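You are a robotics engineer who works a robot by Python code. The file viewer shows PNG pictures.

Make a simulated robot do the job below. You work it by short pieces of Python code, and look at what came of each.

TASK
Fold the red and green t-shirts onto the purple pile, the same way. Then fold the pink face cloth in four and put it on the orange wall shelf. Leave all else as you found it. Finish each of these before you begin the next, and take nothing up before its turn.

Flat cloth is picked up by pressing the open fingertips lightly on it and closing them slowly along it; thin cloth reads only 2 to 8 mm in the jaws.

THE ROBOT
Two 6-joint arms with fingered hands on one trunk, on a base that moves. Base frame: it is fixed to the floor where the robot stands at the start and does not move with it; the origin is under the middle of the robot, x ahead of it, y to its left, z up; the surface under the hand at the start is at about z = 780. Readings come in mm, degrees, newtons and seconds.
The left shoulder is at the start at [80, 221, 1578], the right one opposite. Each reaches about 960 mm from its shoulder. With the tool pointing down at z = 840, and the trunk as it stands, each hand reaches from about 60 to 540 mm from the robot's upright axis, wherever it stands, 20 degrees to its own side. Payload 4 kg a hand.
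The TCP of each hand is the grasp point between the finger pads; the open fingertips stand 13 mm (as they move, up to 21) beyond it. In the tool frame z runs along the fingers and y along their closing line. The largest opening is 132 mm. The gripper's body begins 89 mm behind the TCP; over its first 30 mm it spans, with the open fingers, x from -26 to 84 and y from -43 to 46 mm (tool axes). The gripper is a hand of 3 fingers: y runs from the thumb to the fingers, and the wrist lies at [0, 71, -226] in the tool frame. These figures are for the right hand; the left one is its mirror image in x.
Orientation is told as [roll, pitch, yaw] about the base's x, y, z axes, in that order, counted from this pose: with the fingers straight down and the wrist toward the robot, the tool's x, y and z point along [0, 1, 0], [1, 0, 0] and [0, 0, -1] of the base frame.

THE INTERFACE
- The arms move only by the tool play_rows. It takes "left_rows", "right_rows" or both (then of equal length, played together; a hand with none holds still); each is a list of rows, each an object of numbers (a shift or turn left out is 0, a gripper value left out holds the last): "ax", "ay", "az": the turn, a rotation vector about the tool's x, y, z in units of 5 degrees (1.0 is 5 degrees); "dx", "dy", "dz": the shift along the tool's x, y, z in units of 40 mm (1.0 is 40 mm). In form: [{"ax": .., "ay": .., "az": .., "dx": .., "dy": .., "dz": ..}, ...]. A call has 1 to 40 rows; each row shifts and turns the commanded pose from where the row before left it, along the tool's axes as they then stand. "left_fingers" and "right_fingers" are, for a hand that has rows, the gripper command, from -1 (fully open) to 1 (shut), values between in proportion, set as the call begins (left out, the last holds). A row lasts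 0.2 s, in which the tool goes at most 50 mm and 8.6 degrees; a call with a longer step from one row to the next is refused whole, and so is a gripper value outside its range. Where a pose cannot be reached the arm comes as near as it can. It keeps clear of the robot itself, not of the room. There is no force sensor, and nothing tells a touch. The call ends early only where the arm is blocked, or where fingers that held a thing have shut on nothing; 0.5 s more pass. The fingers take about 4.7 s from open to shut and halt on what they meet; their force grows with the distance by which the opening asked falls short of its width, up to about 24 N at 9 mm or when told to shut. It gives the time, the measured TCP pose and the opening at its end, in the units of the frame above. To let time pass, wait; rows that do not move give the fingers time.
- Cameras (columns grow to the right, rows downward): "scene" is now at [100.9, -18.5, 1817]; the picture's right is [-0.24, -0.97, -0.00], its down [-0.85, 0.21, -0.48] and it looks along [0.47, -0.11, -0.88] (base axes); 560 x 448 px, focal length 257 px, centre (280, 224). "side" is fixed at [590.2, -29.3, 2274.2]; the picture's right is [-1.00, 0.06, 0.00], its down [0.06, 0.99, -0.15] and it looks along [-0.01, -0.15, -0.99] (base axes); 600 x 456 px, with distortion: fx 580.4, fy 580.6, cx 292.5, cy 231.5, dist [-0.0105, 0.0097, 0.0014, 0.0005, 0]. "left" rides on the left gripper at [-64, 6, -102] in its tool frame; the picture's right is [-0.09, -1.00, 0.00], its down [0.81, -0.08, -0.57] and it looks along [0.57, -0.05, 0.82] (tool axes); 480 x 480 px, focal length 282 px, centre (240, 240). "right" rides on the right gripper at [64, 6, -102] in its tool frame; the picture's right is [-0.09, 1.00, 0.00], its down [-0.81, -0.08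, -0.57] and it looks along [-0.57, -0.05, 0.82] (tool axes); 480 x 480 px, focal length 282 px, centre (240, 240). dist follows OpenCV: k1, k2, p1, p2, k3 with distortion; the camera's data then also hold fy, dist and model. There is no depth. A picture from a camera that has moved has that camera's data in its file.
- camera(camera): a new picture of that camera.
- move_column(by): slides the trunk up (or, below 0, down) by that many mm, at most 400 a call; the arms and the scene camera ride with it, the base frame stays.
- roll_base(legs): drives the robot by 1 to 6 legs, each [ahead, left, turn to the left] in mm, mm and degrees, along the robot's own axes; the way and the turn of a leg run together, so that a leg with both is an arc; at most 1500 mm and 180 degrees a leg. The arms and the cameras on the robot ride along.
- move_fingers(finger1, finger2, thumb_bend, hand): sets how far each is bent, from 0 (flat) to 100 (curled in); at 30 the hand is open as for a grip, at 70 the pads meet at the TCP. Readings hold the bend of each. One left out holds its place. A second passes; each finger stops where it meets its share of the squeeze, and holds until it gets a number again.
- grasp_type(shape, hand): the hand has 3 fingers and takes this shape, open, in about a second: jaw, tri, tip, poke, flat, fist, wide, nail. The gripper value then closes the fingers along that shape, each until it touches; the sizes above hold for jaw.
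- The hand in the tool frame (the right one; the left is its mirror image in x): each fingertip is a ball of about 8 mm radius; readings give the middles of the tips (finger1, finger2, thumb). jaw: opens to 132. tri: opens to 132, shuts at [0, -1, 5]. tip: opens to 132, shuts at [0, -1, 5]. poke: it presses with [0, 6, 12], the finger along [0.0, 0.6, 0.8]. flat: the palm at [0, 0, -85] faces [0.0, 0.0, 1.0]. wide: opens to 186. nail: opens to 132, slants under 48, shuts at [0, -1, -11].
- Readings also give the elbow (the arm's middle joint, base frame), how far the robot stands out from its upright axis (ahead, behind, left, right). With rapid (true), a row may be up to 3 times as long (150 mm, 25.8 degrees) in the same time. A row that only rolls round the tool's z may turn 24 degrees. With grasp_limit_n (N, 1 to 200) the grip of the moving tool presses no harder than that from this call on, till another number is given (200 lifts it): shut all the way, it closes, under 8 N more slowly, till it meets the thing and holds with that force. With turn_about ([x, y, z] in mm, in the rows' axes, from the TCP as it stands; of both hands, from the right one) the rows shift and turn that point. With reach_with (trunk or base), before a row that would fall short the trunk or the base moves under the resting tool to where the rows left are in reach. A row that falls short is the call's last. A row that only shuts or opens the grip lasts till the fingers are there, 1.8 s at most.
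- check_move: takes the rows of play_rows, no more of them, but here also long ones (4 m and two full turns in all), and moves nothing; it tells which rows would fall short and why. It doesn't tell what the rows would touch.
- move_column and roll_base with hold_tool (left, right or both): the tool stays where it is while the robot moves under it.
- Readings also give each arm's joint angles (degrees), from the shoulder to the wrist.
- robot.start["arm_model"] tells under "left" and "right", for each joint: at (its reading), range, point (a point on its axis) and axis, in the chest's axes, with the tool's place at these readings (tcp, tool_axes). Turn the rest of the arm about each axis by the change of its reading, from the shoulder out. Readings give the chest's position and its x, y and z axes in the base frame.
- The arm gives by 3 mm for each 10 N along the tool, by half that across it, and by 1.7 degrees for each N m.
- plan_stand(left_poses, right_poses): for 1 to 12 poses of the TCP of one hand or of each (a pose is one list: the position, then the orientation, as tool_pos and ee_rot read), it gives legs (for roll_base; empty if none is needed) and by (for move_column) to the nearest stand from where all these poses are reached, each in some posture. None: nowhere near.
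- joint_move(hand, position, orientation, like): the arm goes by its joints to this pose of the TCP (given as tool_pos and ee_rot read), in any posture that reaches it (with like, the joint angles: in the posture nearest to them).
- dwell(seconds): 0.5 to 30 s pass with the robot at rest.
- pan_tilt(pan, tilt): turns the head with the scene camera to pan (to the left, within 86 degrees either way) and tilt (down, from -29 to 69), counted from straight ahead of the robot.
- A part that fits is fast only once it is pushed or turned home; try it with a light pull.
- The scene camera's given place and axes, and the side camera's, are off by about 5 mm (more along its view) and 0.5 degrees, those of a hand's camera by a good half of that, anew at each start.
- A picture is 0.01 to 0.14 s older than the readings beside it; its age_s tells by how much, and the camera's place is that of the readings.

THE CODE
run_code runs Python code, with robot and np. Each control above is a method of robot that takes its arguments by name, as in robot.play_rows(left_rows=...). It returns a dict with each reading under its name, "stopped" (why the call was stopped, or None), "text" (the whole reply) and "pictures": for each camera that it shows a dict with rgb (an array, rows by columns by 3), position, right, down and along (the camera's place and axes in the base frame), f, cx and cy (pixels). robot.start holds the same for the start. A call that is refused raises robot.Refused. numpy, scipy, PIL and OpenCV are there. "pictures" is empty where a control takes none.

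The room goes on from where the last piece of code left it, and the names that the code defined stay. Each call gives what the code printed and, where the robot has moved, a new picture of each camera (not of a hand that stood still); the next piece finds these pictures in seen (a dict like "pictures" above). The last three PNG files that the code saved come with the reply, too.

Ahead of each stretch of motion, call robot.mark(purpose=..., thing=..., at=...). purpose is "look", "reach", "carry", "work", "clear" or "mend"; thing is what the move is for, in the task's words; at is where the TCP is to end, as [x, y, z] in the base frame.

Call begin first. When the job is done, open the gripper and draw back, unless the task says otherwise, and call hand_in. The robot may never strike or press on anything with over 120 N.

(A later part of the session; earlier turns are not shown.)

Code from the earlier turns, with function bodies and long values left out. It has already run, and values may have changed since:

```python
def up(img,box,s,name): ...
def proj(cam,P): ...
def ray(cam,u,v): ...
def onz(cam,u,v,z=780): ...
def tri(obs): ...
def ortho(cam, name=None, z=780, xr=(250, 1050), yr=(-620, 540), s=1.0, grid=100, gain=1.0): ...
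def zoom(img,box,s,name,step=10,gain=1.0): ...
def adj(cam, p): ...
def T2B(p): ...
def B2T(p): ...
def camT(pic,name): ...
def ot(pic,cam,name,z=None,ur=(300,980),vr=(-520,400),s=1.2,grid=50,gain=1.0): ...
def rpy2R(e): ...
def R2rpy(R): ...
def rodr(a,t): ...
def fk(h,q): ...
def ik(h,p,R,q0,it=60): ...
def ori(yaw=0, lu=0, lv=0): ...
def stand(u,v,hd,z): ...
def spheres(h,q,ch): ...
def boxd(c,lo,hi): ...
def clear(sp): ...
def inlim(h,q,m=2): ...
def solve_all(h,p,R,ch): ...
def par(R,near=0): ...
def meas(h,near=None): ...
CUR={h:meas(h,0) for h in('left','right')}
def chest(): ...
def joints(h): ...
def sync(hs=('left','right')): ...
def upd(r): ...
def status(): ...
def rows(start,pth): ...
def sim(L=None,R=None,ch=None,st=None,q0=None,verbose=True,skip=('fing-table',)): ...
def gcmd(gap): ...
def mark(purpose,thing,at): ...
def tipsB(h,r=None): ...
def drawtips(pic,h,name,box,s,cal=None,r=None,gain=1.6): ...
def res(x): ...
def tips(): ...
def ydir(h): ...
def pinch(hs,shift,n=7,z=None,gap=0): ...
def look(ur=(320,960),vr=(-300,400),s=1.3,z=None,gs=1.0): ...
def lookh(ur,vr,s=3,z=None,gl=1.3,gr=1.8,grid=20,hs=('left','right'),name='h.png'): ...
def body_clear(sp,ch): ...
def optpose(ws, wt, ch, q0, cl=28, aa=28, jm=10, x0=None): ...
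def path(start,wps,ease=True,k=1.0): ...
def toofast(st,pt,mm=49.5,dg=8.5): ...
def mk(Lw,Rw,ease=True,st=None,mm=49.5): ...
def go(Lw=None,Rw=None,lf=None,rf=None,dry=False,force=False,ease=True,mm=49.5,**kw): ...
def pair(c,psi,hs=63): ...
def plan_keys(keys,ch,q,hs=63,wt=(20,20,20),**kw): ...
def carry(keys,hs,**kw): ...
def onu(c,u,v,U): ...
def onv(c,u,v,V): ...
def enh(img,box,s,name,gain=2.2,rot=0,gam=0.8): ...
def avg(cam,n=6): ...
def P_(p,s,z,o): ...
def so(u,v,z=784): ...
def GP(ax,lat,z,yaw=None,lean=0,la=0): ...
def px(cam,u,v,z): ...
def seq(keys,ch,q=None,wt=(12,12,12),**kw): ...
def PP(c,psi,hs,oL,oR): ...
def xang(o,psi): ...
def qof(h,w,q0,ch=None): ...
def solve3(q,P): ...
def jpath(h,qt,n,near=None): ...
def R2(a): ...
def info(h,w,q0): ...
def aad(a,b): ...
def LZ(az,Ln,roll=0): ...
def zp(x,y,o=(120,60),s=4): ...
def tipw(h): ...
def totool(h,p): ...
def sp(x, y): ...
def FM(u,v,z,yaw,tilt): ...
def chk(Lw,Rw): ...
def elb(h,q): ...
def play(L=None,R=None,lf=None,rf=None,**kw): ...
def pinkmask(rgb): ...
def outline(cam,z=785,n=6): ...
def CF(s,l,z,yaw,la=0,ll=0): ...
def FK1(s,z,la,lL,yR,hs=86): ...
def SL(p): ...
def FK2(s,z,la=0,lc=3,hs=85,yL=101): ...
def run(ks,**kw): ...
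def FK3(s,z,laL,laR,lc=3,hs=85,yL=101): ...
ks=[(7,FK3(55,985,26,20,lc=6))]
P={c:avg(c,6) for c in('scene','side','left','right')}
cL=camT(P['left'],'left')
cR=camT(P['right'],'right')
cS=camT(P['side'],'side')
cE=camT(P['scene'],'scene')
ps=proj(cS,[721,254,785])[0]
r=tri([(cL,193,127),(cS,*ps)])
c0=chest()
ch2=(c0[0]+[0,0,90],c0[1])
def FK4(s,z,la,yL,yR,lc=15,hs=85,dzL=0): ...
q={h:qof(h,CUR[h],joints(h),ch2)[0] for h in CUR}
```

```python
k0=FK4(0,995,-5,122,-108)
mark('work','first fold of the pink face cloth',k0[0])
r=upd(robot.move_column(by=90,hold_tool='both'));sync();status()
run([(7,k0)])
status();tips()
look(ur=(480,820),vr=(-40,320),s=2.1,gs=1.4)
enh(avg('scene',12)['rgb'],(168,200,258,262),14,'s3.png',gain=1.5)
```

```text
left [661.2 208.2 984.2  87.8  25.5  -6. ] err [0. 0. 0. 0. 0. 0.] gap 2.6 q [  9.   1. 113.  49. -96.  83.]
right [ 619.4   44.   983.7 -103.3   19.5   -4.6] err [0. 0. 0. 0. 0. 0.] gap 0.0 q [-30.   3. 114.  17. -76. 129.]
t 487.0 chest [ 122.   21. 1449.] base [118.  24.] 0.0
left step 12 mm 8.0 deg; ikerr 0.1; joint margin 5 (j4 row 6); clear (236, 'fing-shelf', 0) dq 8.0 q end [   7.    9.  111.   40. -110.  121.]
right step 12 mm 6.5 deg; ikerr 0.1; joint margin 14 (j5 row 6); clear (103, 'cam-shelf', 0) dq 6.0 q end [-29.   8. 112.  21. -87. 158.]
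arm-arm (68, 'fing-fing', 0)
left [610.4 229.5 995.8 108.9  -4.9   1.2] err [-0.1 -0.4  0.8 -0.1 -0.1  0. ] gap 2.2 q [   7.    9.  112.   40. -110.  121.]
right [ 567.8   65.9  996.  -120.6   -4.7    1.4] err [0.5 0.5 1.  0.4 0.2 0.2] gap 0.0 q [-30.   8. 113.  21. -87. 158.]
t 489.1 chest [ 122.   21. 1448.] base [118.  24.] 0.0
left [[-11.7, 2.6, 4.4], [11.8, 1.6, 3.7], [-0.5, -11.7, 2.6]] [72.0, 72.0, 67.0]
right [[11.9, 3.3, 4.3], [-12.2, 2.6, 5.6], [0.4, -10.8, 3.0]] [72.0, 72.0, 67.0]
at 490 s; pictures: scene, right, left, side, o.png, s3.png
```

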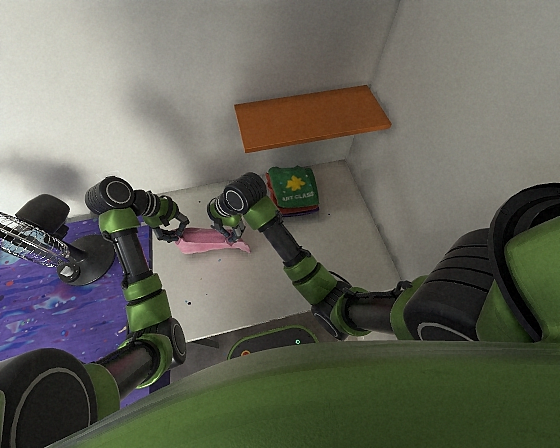

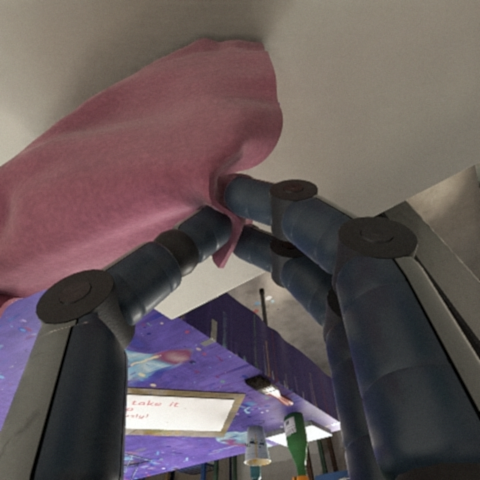

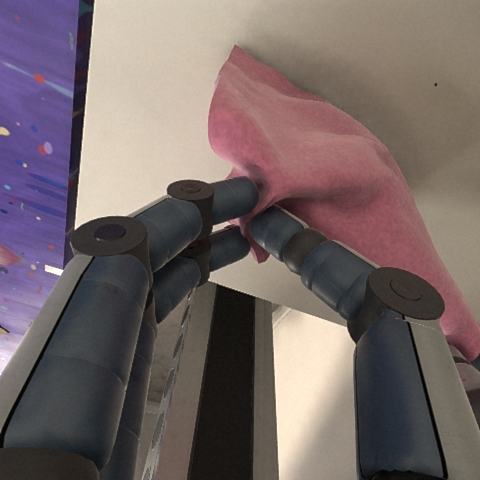

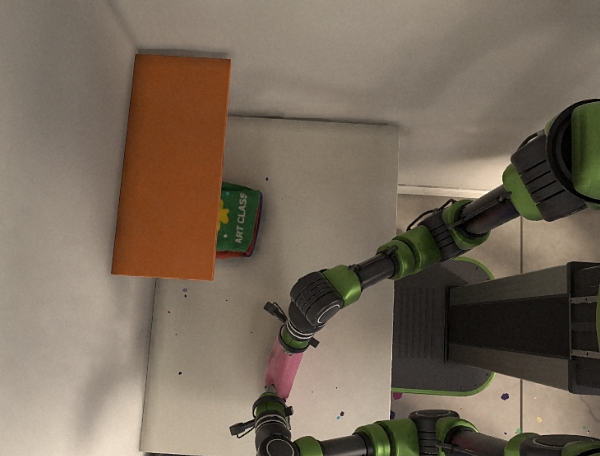

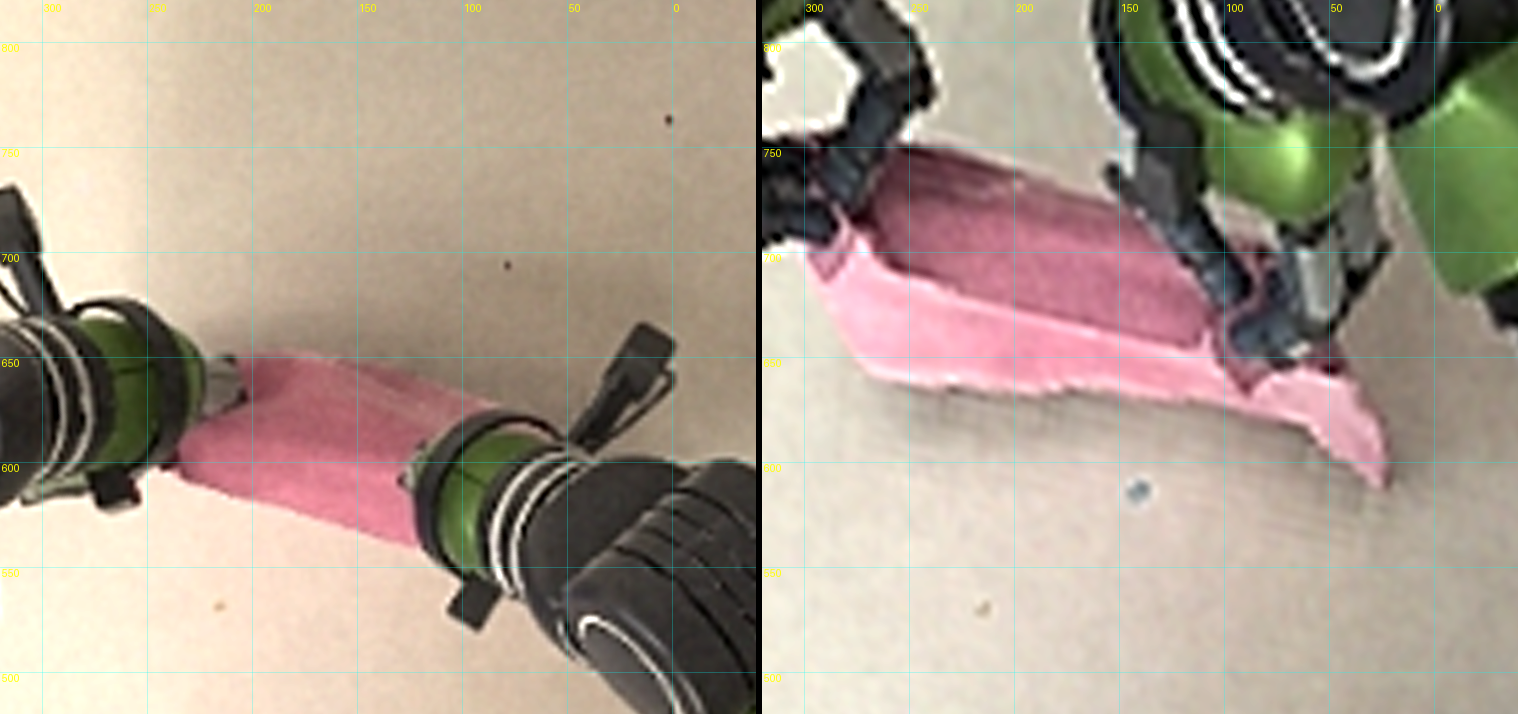

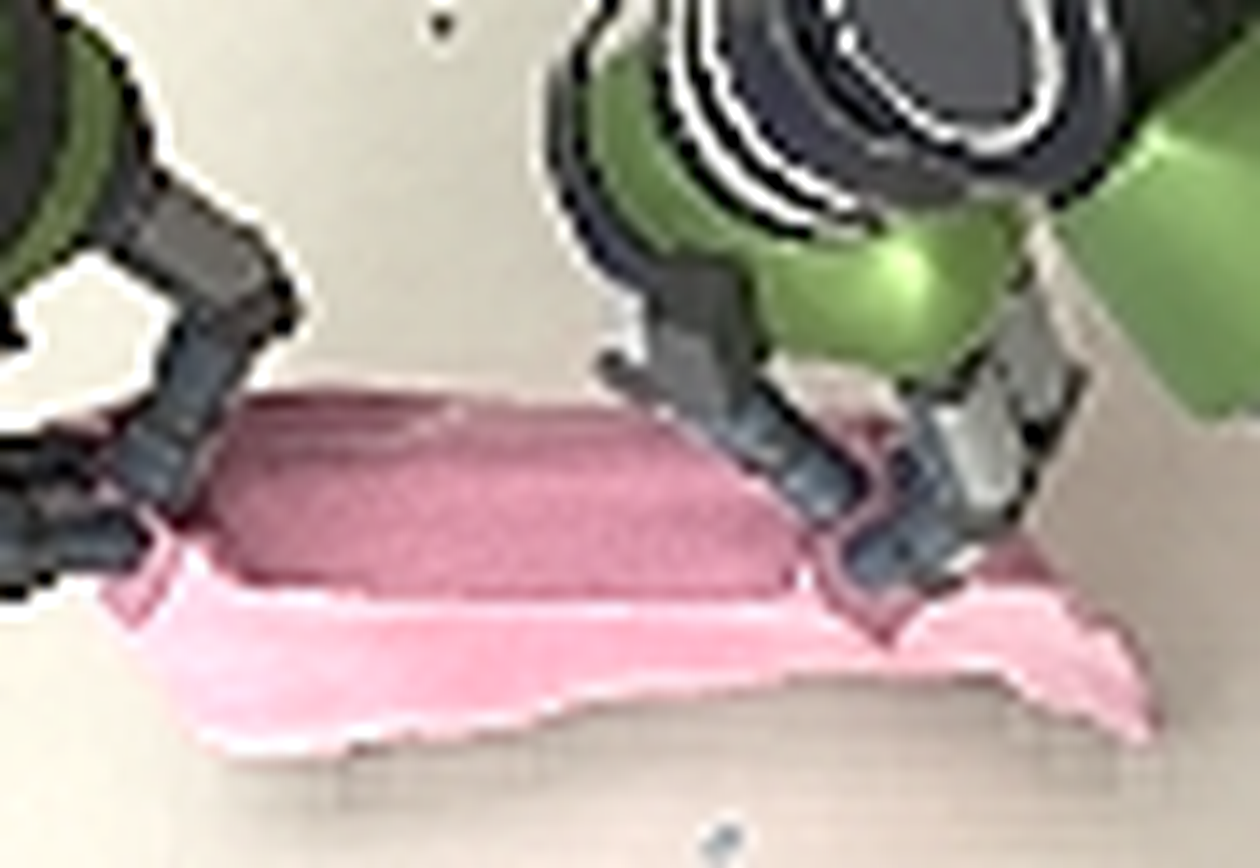

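```python
P={c:avg(c,6) for c in('scene','side','left','right')}
cL=camT(P['left'],'left');cR=camT(P['right'],'right');cS=camT(P['side'],'side');cE=camT(P['scene'],'scene')
enh(P['left']['rgb'],(180,20,480,260),4,'s1.png',gain=1.5)
enh(P['right']['rgb'],(0,10,320,250),4,'s3.png',gain=1.9)
for n,o_ in[('D',[(cL,237,45),(cE,182.3,252.5)]),('A',[(cR,263,43),(cE,250,252.5)])]:
    r=tri(o_);print(n,np.round(r[0]),SL(r[0]),r[1])
for z in(783,795,810):
    print(z,'R',[SL(onz(cR,*p,z)).tolist() for p in[(263,43),(230,40),(203,38),(160,57),(100,92),(50,130),(0,167)]])
    print(z,'E',[SL(onz(cE,*zp(*p,(168,200),14),z)).tolist() for p in[(1150,740),(1000,680),(800,678),(600,700),(400,740),(200,748)]])
    print(z,'L',[SL(onz(cL,*p,z)).tolist() for p in[(237,45),(290,82),(330,102),(365,127),(400,170)]])
```

```text
D [645. 266. 793.] [ 28.  142.7] [array([-5.2,  0.1]), array([ 1.1, -0.7])]
A [588.  20. 783.] [  27.9 -109.2] [array([-2.3,  2.3]), array([ 0.7, -0.2])]
783 R [[28.7, -111.7], [42.4, -85.4], [53.2, -64.0], [56.1, -21.2], [54.7, 48.3], [46.6, 120.6], [38.0, 204.0]]
783 E [[27.8, -105.3], [45.7, -63.4], [46.8, -8.6], [40.7, 45.4], [29.5, 98.2], [27.6, 152.0]]
783 L [[29.8, 139.1], [37.3, 80.9], [48.6, 37.3], [54.5, -9.4], [48.6, -79.3]]
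795 R [[30.1, -111.1], [43.3, -85.7], [53.6, -65.2], [56.4, -24.1], [55.0, 42.7], [47.3, 112.2], [39.0, 192.4]]
795 E [[23.0, -106.6], [40.7, -65.3], [41.7, -11.2], [35.8, 42.1], [24.6, 94.2], [22.8, 147.3]]
795 L [[31.1, 139.1], [38.3, 83.1], [49.1, 41.3], [54.8, -3.7], [49.1, -70.8]]
810 R [[31.8, -110.2], [44.3, -86.2], [54.2, -66.7], [56.8, -27.7], [55.5, 35.7], [48.1, 101.7], [40.3, 177.8]]
810 E [[17.0, -108.3], [34.4, -67.7], [35.4, -14.5], [29.6, 37.9], [18.6, 89.2], [16.8, 141.4]]
810 L [[32.6, 139.1], [39.4, 85.9], [49.8, 46.2], [55.1, 3.5], [49.8, -60.2]]
at 490 s; pictures: s1.png, s3.png
```

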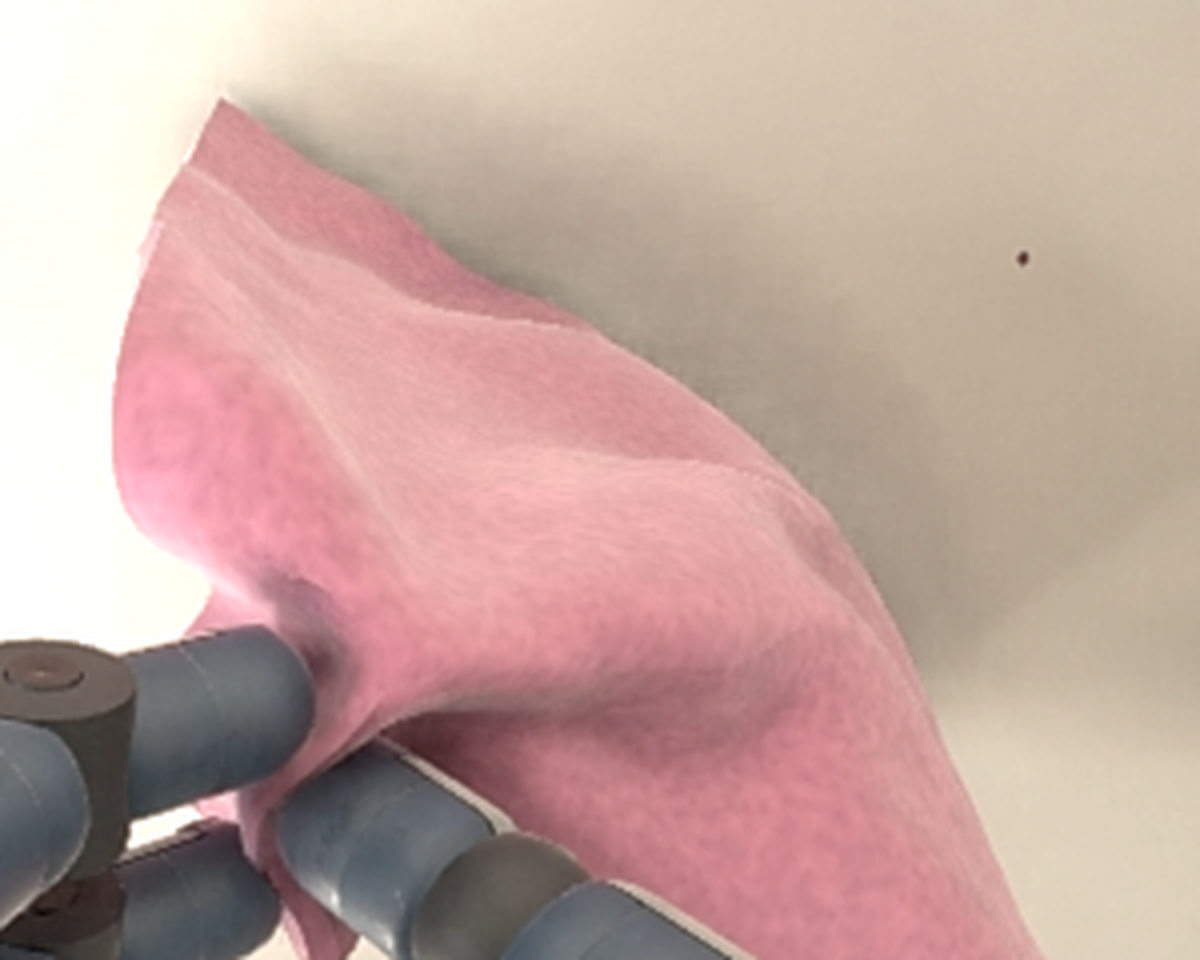

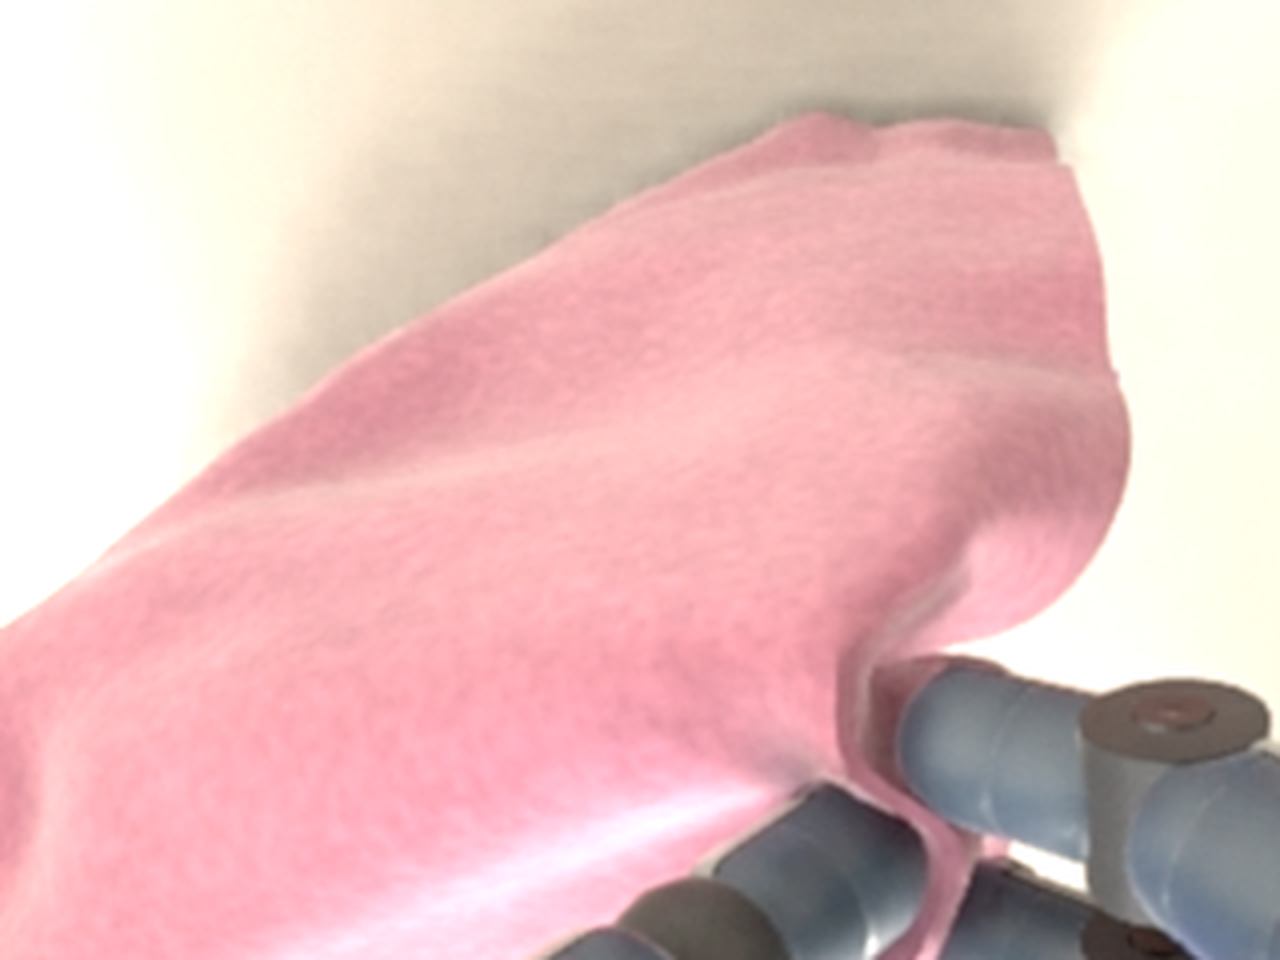

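```python
ks=[(4,FK4(45,997,-5,120,-108,lc=17)),(2,FK4(80,991,-3,118,-106,lc=19)),(5,FK4(128,950,3,112,-102,lc=22))]
run(ks)
status();tips()
look(ur=(520,860),vr=(-40,320),s=2.1,gs=1.4)
```

```text
left step 18 mm 2.2 deg; ikerr 0.2; joint margin 5 (j4 row 0); clear (132, 'cam-back', 10) dq 3.0 q end [  4.  22.  84.  41. -97. 102.]
right step 18 mm 1.9 deg; ikerr 0.2; joint margin 15 (j5 row 0); clear (28, 'cam-shelf', 8) dq 3.0 q end [-22.  18.  90.  26. -76. 137.]
arm-arm (72, 'fing-fing', 8)
left [737.3 208.3 951.1  99.3   2.6  -0.5] err [ 0.6  0.4  1.1  0.3 -0.3  0.2] gap 2.2 q [  4.  22.  85.  41. -97. 103.]
right [ 694.1   43.8  951.4 -115.     2.6   -0.8] err [ 0.5  0.4  1.4 -0.  -0.3 -0.1] gap 0.0 q [-22.  18.  91.  25. -77. 137.]
t 492.5 chest [ 123.   21. 1448.] base [118.  24.] 0.0
left [[-11.7, 2.6, 4.4], [11.8, 1.6, 3.7], [-0.5, -11.7, 2.6]] [72.0, 73.0, 67.0]
right [[11.9, 3.3, 4.3], [-11.8, 2.4, 5.4], [0.4, -10.8, 3.0]] [72.0, 72.0, 67.0]
at 493 s; pictures: scene, right, left, side, o.png
```

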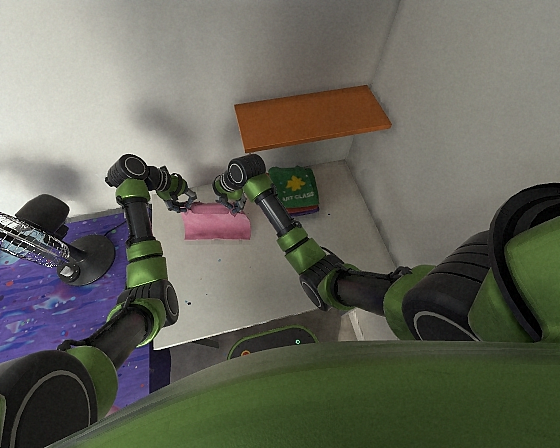

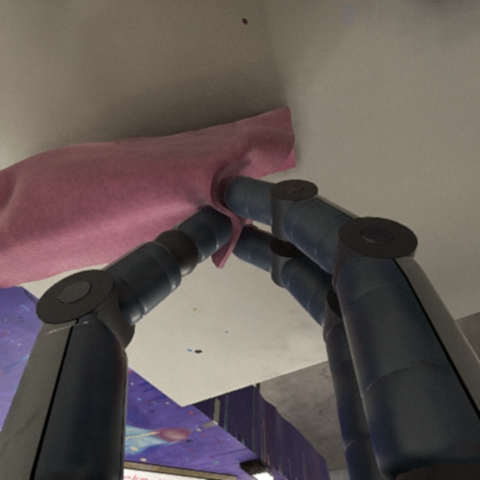

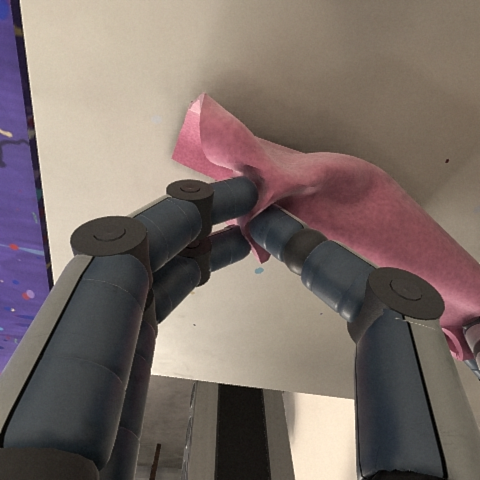

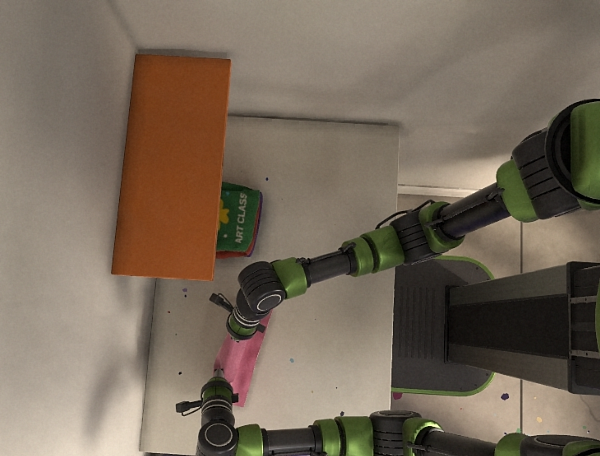

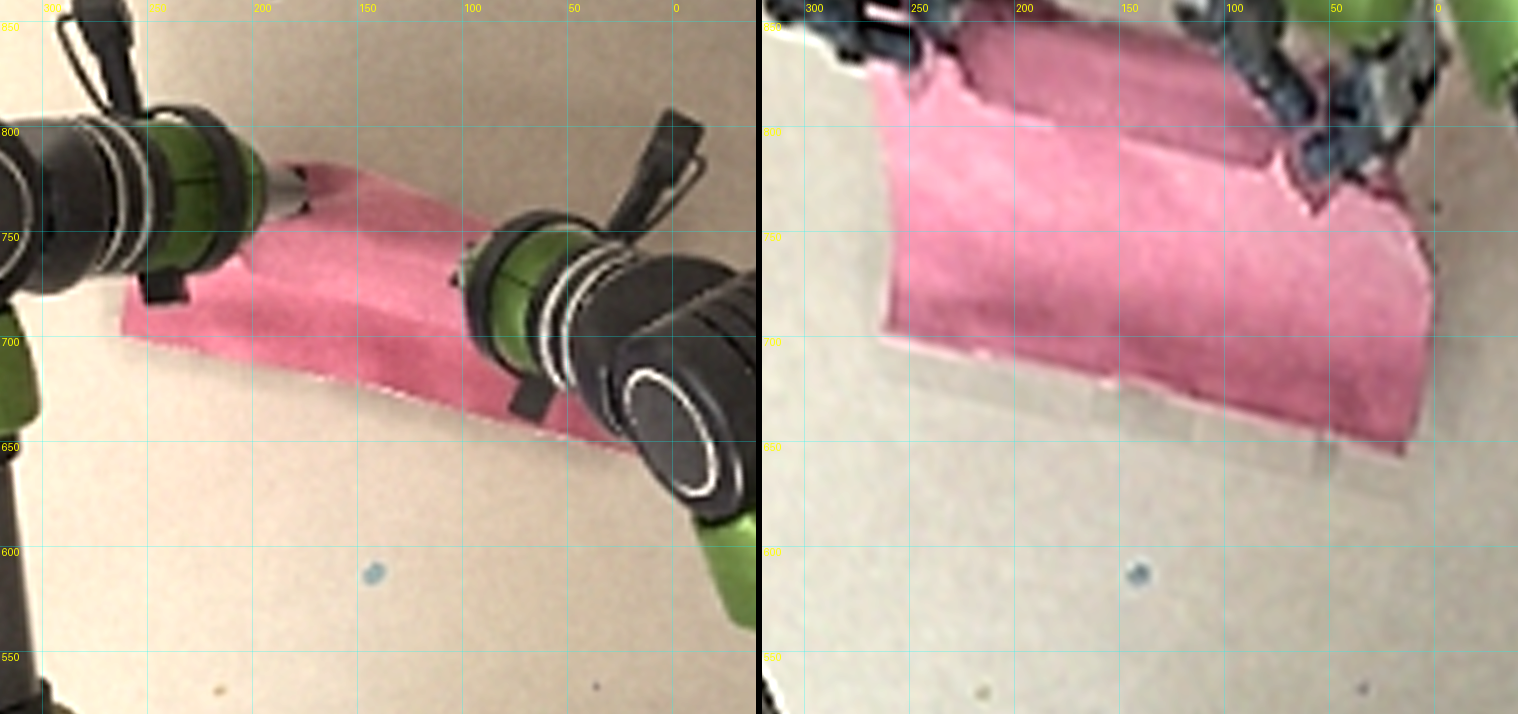

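```python
W,_=seq([FK4(160,920,8,108,-97,lc=24),FK4(188,892,12,104,-92,lc=24)],chest(),cl=25)
Lw=[(4,list(w['left'])) for w in W];Rw=[(4,list(w['right'])) for w in W]
go(Lw,Rw)
status();tips()
look(ur=(580,920),vr=(-60,300),s=2.1,gs=1.4)
```

```text
[768. 203. 920.  95.   8.  -2.] [ 725.   38.  920. -110.    9.   -2.] 0.0 [  4.  25.  75.  42. -90.  92.] [-21.  19.  83.  27. -69. 126.]
[796. 196. 892.  91.  12.  -3.] [ 753.   32.  892. -106.   15.   -2.] 0.0 [  3.  28.  65.  43. -85.  82.] [-20.  20.  77.  29. -62. 114.]
left step 14 mm 2.1 deg; ikerr 0.1; joint margin 19 (j4 row 0); clear (90, 'cam-back', 7) dq 3.0 q end [  3.  28.  65.  43. -85.  82.]
right step 14 mm 2.5 deg; ikerr 0.2; joint margin 36 (j5 row 0); clear (23, 'wrist-shelf', 4) dq 4.0 q end [-20.  20.  77.  29. -62. 114.]
arm-arm (71, 'fing-fing', 1)
left [795.9 197.7 892.4  91.1  11.4  -2.6] err [ 0.3  1.3  0.4  0.1 -0.3  0.1] gap 2.2 q [  4.  27.  66.  44. -85.  82.]
right [ 753.2   32.3  892.5 -105.8   15.    -2.1] err [0.7 0.5 0.5 0.1 0.1 0. ] gap 0.0 q [-20.  19.  78.  29. -62. 115.]
t 494.7 chest [ 124.   21. 1448.] base [118.  24.] 0.0
left [[-11.7, 2.6, 4.4], [11.8, 1.6, 3.7], [-0.5, -11.7, 2.6]] [72.0, 73.0, 67.0]
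right [[11.9, 3.3, 4.3], [-11.8, 2.4, 5.4], [0.4, -10.8, 3.0]] [72.0, 72.0, 67.0]
at 495 s; pictures: scene, right, left, side, o.png
```

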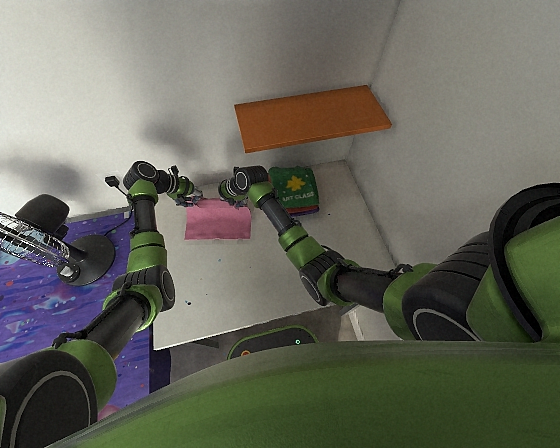

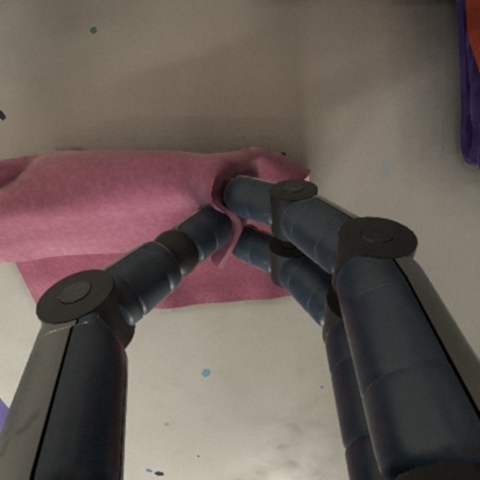

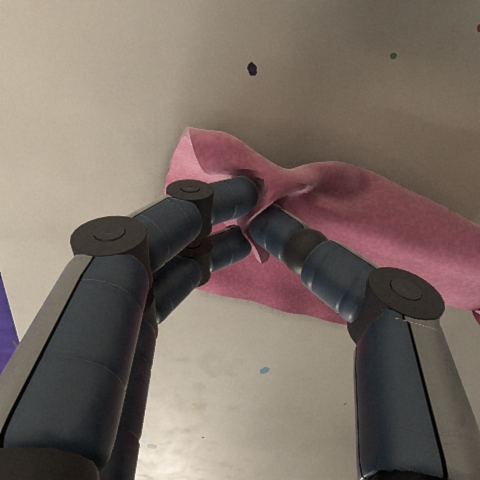

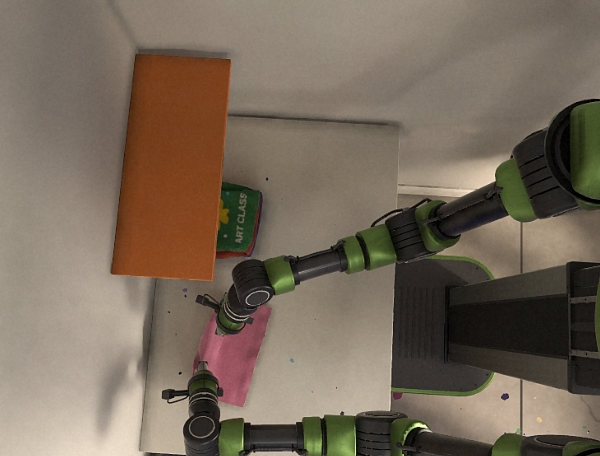

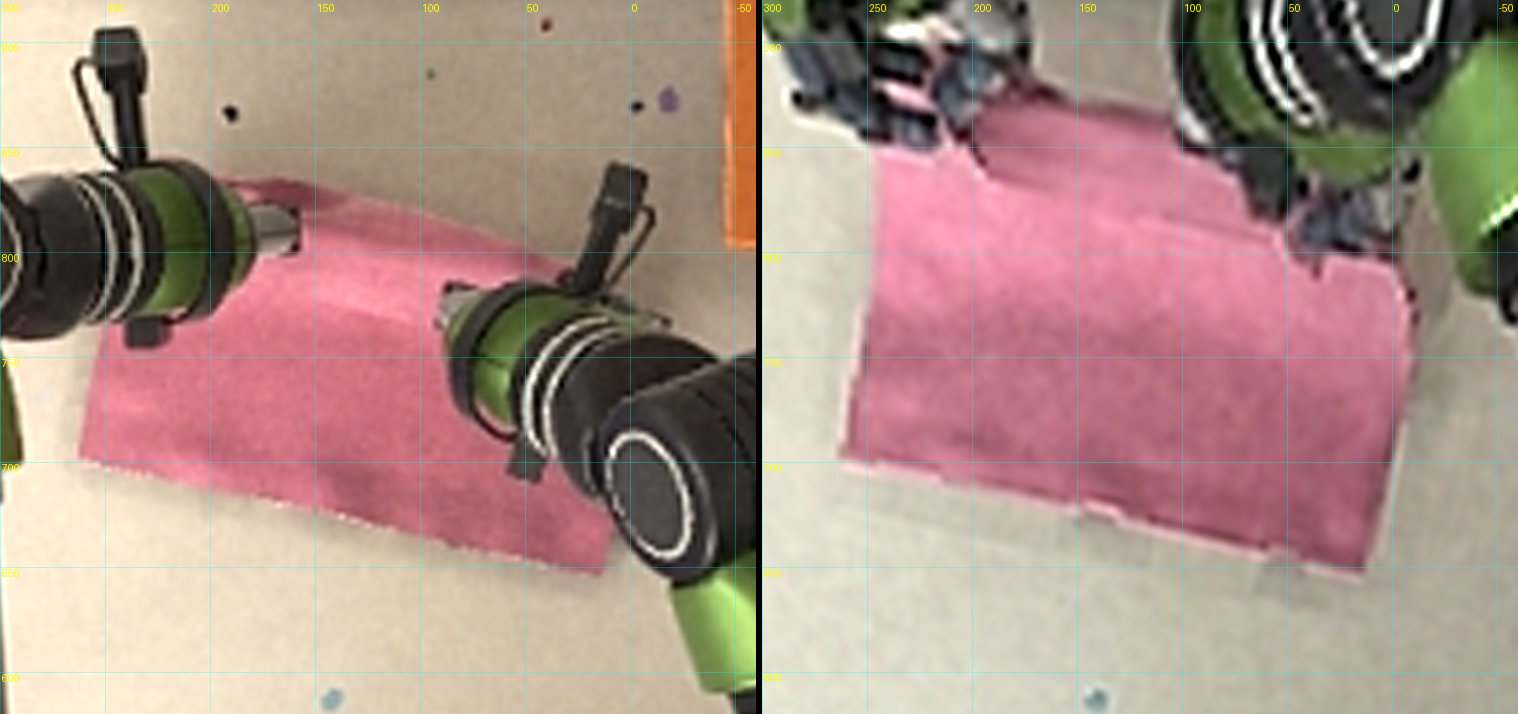

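```python
ks=[(4,FK4(152,862,12,101,-90,lc=24)),(4,FK4(120,828,8,100,-90,lc=24,hs=86))]
run(ks)
status()
look(ur=(580,880),vr=(-60,300),s=2.1,gs=1.4)
cR=camT(avg('right'),'right');cL=camT(avg('left'),'left')
k=outline('side',790);sl=np.array([SL(p) for p in k])
for l0 in(-90,-40,20,80,140):
    m=abs(sl[:,1]-l0)<3;print(l0,sl[m,0].min(),sl[m,0].max()) if m.any() else 0
```

```text
left step 15 mm 1.4 deg; ikerr 0.2; joint margin 28 (j4 row 7); clear (93, 'cam-back', 0) dq 2.0 q end [  5.  20.  66.  42. -87.  76.]
right step 15 mm 1.5 deg; ikerr 0.2; joint margin 52 (j4 row 2); clear (28, 'wrist-shelf', 0) dq 1.0 q end [-23.  15.  74.  32. -61. 114.]
arm-arm (69, 'fing-fing', 3)
left [730.  213.7 828.4  87.2   7.7  -1.6] err [ 0.4  1.   0.4  0.2 -0.1  0.2] gap 2.2 q [  6.  20.  67.  42. -87.  76.]
right [ 685.8   46.8  827.6 -102.8    7.7   -1.8] err [-0.2  0.7 -0.4  0.2 -0.1 -0. ] gap 0.0 q [-23.  15.  74.  31. -62. 114.]
t 496.8 chest [ 123.   21. 1448.] base [118.  24.] 0.0
-90 139.0 206.5
-40 144.2 212.6
20 85.5 212.6
80 83.7 212.1
140 151.7 209.4
at 497 s; pictures: scene, right, left, side, o.png
```

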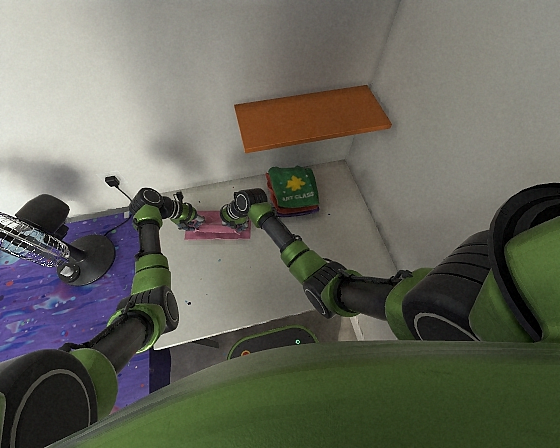

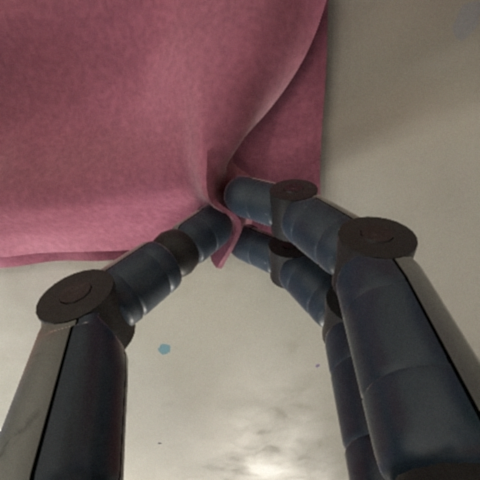

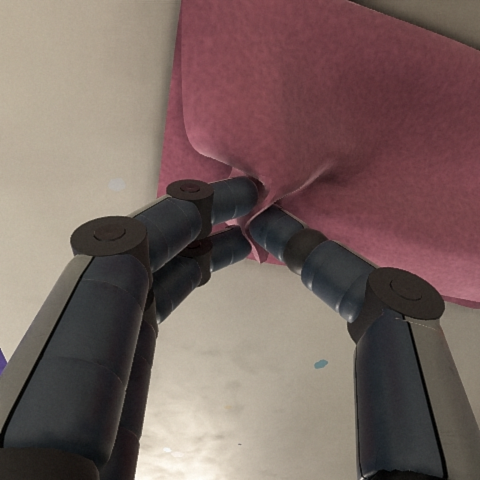

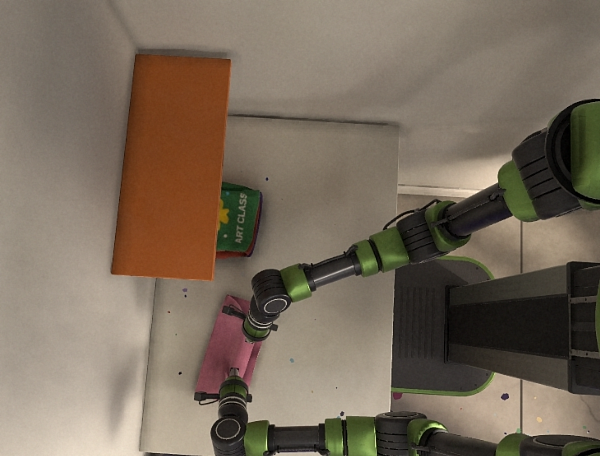

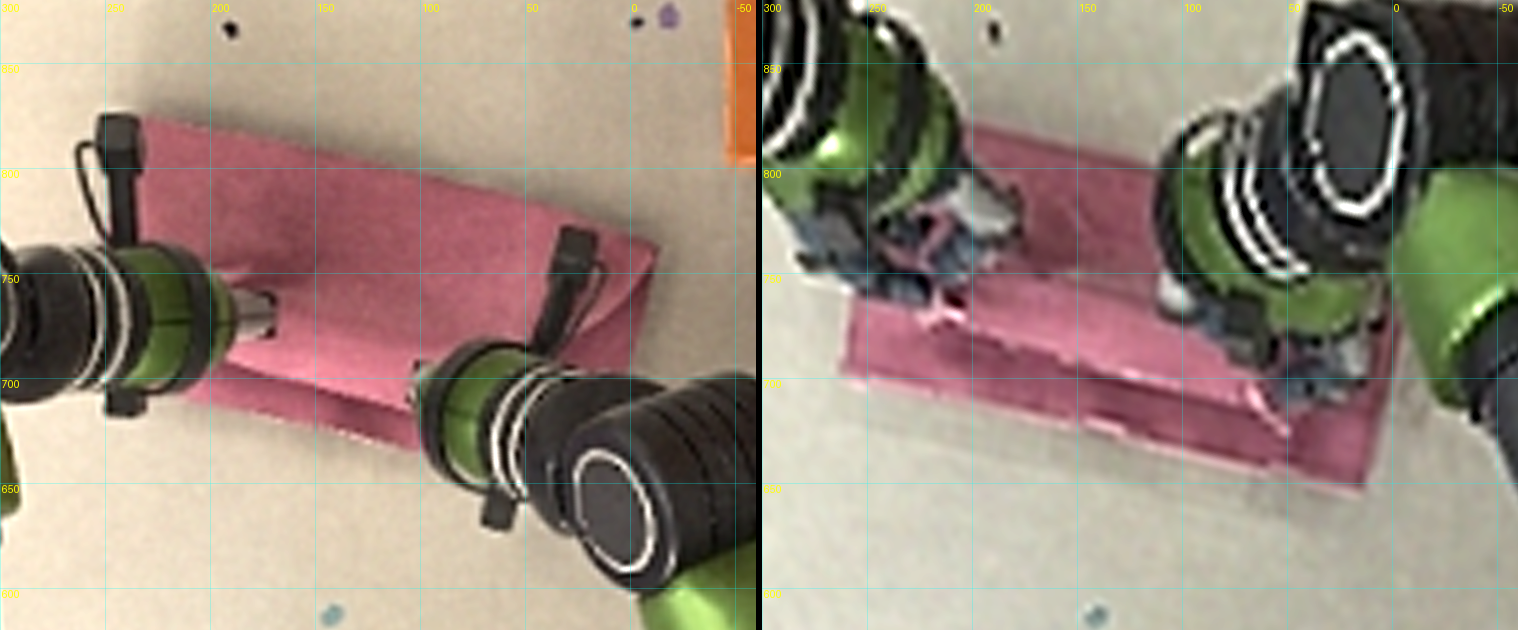

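```python
run([(4,FK4(104,804,0,100,-90,lc=24,hs=86))])
mark('clear','pink face cloth',FK4(104,803,0,100,-90,lc=24,hs=93)[0])
run([(5,FK4(104,802,0,100,-90,lc=24,hs=94))],lf=gcmd(34),rf=gcmd(34))
status()
lookh((620,840),(-30,290),s=2.4,z=788,gl=1.4,gr=1.8)
```

```text
left step 10 mm 2.7 deg; ikerr 0.2; joint margin 27 (j4 row 3); clear (83, 'palm-table', 3) dq 3.0 q end [  5.  24.  56.  39. -88.  78.]
right step 10 mm 2.8 deg; ikerr 0.1; joint margin 51 (j4 row 3); clear (83, 'palm-table', 3) dq 3.0 q end [-21.  18.  66.  36. -64. 114.]
arm-arm (71, 'fing-fing', 0)
left step 2 mm 0.0 deg; ikerr 0.1; joint margin 27 (j4 row 0); clear (81, 'palm-table', 3) dq 0.0 q end [  6.  25.  55.  39. -88.  77.]
right step 2 mm 0.0 deg; ikerr 0.0; joint margin 51 (j4 row 4); clear (81, 'palm-table', 3) dq 0.0 q end [-21.  17.  66.  37. -64. 113.]
arm-arm (73, 'fing-fing', 0)
left [715.7 225.6 802.8  87.2   0.1   0.2] err [-0.1  1.6  0.8  0.2  0.1  0.2] gap 34.4 q [  6.  24.  57.  39. -88.  77.]
right [ 668.9   41.9  802.6 -102.8   -0.     0. ] err [ 0.2 -0.   0.6  0.2 -0.   0. ] gap 34.4 q [-21.  17.  67.  36. -64. 113.]
t 501.0 chest [ 123.   21. 1448.] base [118.  24.] 0.0
at 501 s; pictures: scene, right, left, side, h.png
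```

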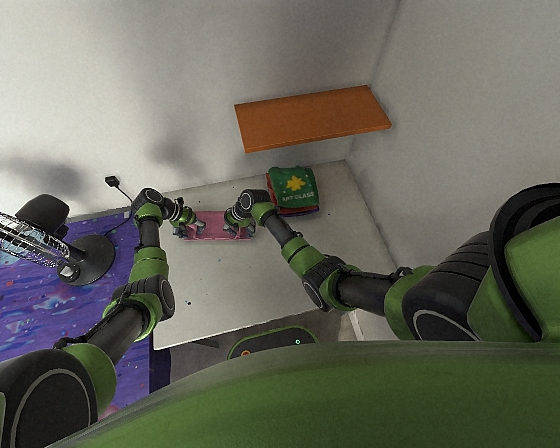

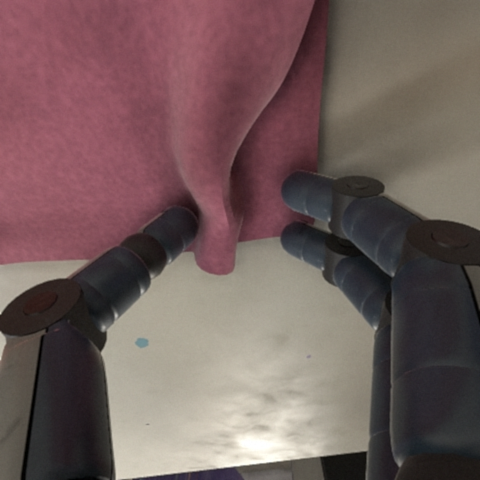

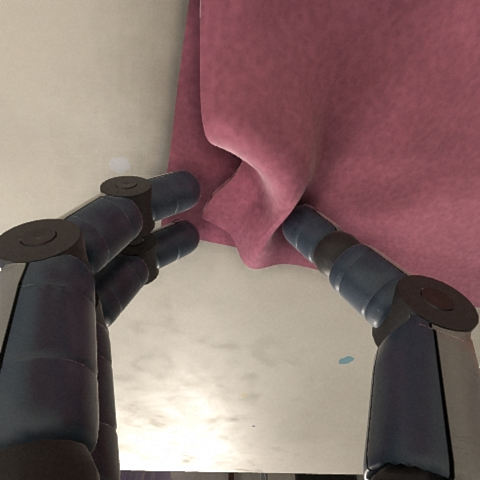

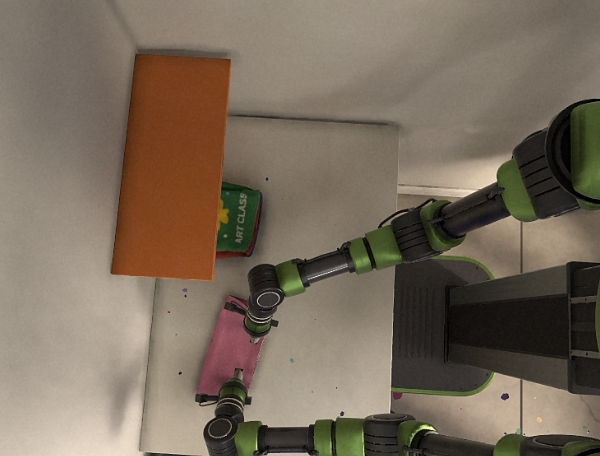

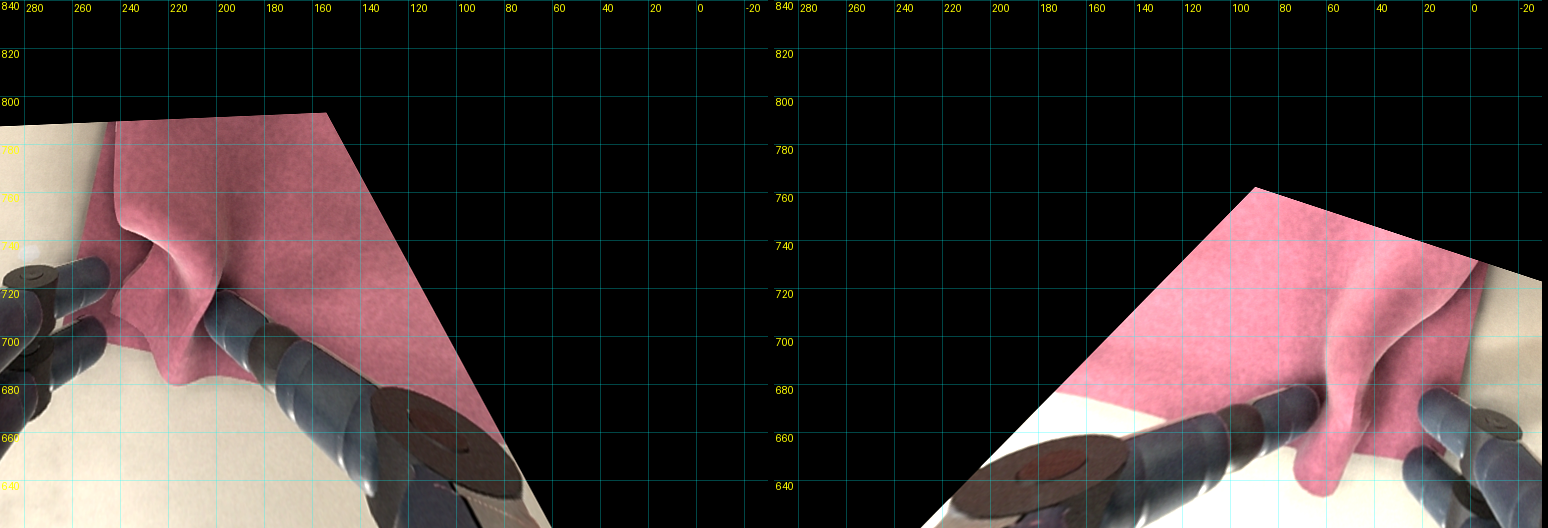

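```python
mark('mend','corners of the pink face cloth',FK4(106,829,0,100,-90,lc=24,hs=88)[0])
a,b=FK4(104,804,0,100,-90,lc=24,hs=85)
go([(4,a),(4,a)],[(4,b),(4,b)],lf=1,rf=1,ease=False)
run([(4,FK4(106,830,-3,100,-90,lc=24,hs=88))])
status();tips()
lookh((620,840),(-30,290),s=2.4,z=810,gl=1.4,gr=1.8)
```

```text
left step 3 mm 0.0 deg; ikerr 0.1; joint margin 27 (j4 row 0); clear (82, 'palm-table', 0) dq 0.0 q end [  5.  24.  57.  39. -88.  78.]
right step 3 mm 0.0 deg; ikerr 0.0; joint margin 51 (j4 row 0); clear (82, 'palm-table', 0) dq 0.0 q end [-22.  18.  65.  36. -63. 114.]
arm-arm (69, 'fing-fing', 3)
left step 9 mm 1.0 deg; ikerr 0.1; joint margin 22 (j4 row 3); clear (87, 'palm-table', 0) dq 2.0 q end [  5.  26.  58.  39. -93.  82.]
right step 9 mm 1.0 deg; ikerr 0.2; joint margin 46 (j4 row 3); clear (59, 'wrist-shelf', 3) dq 2.0 q end [-20.  19.  68.  37. -69. 117.]
arm-arm (70, 'fing-fing', 0)
left [716.  218.1 831.6  87.2  -3.1   0.7] err [-0.5  0.4  1.6  0.2 -0.1 -0. ] gap 0.0 q [  5.  25.  60.  39. -94.  83.]
right [ 671.7   47.6  831.  -102.9   -3.2    0.9] err [-0.2  0.3  1.   0.1 -0.2  0.3] gap 0.0 q [-20.  19.  70.  37. -70. 117.]
t 504.6 chest [ 124.   21. 1448.] base [118.  24.] 0.0
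left [[-12.3, 5.5, 5.4], [12.0, 5.9, 6.7], [0.7, -7.6, 4.9]] [71.0, 71.0, 70.0]
right [[11.7, 5.6, 4.8], [-12.0, 5.5, 5.1], [0.4, -12.2, 4.9]] [71.0, 71.0, 70.0]
at 505 s; pictures: scene, right, left, side, h.png
```

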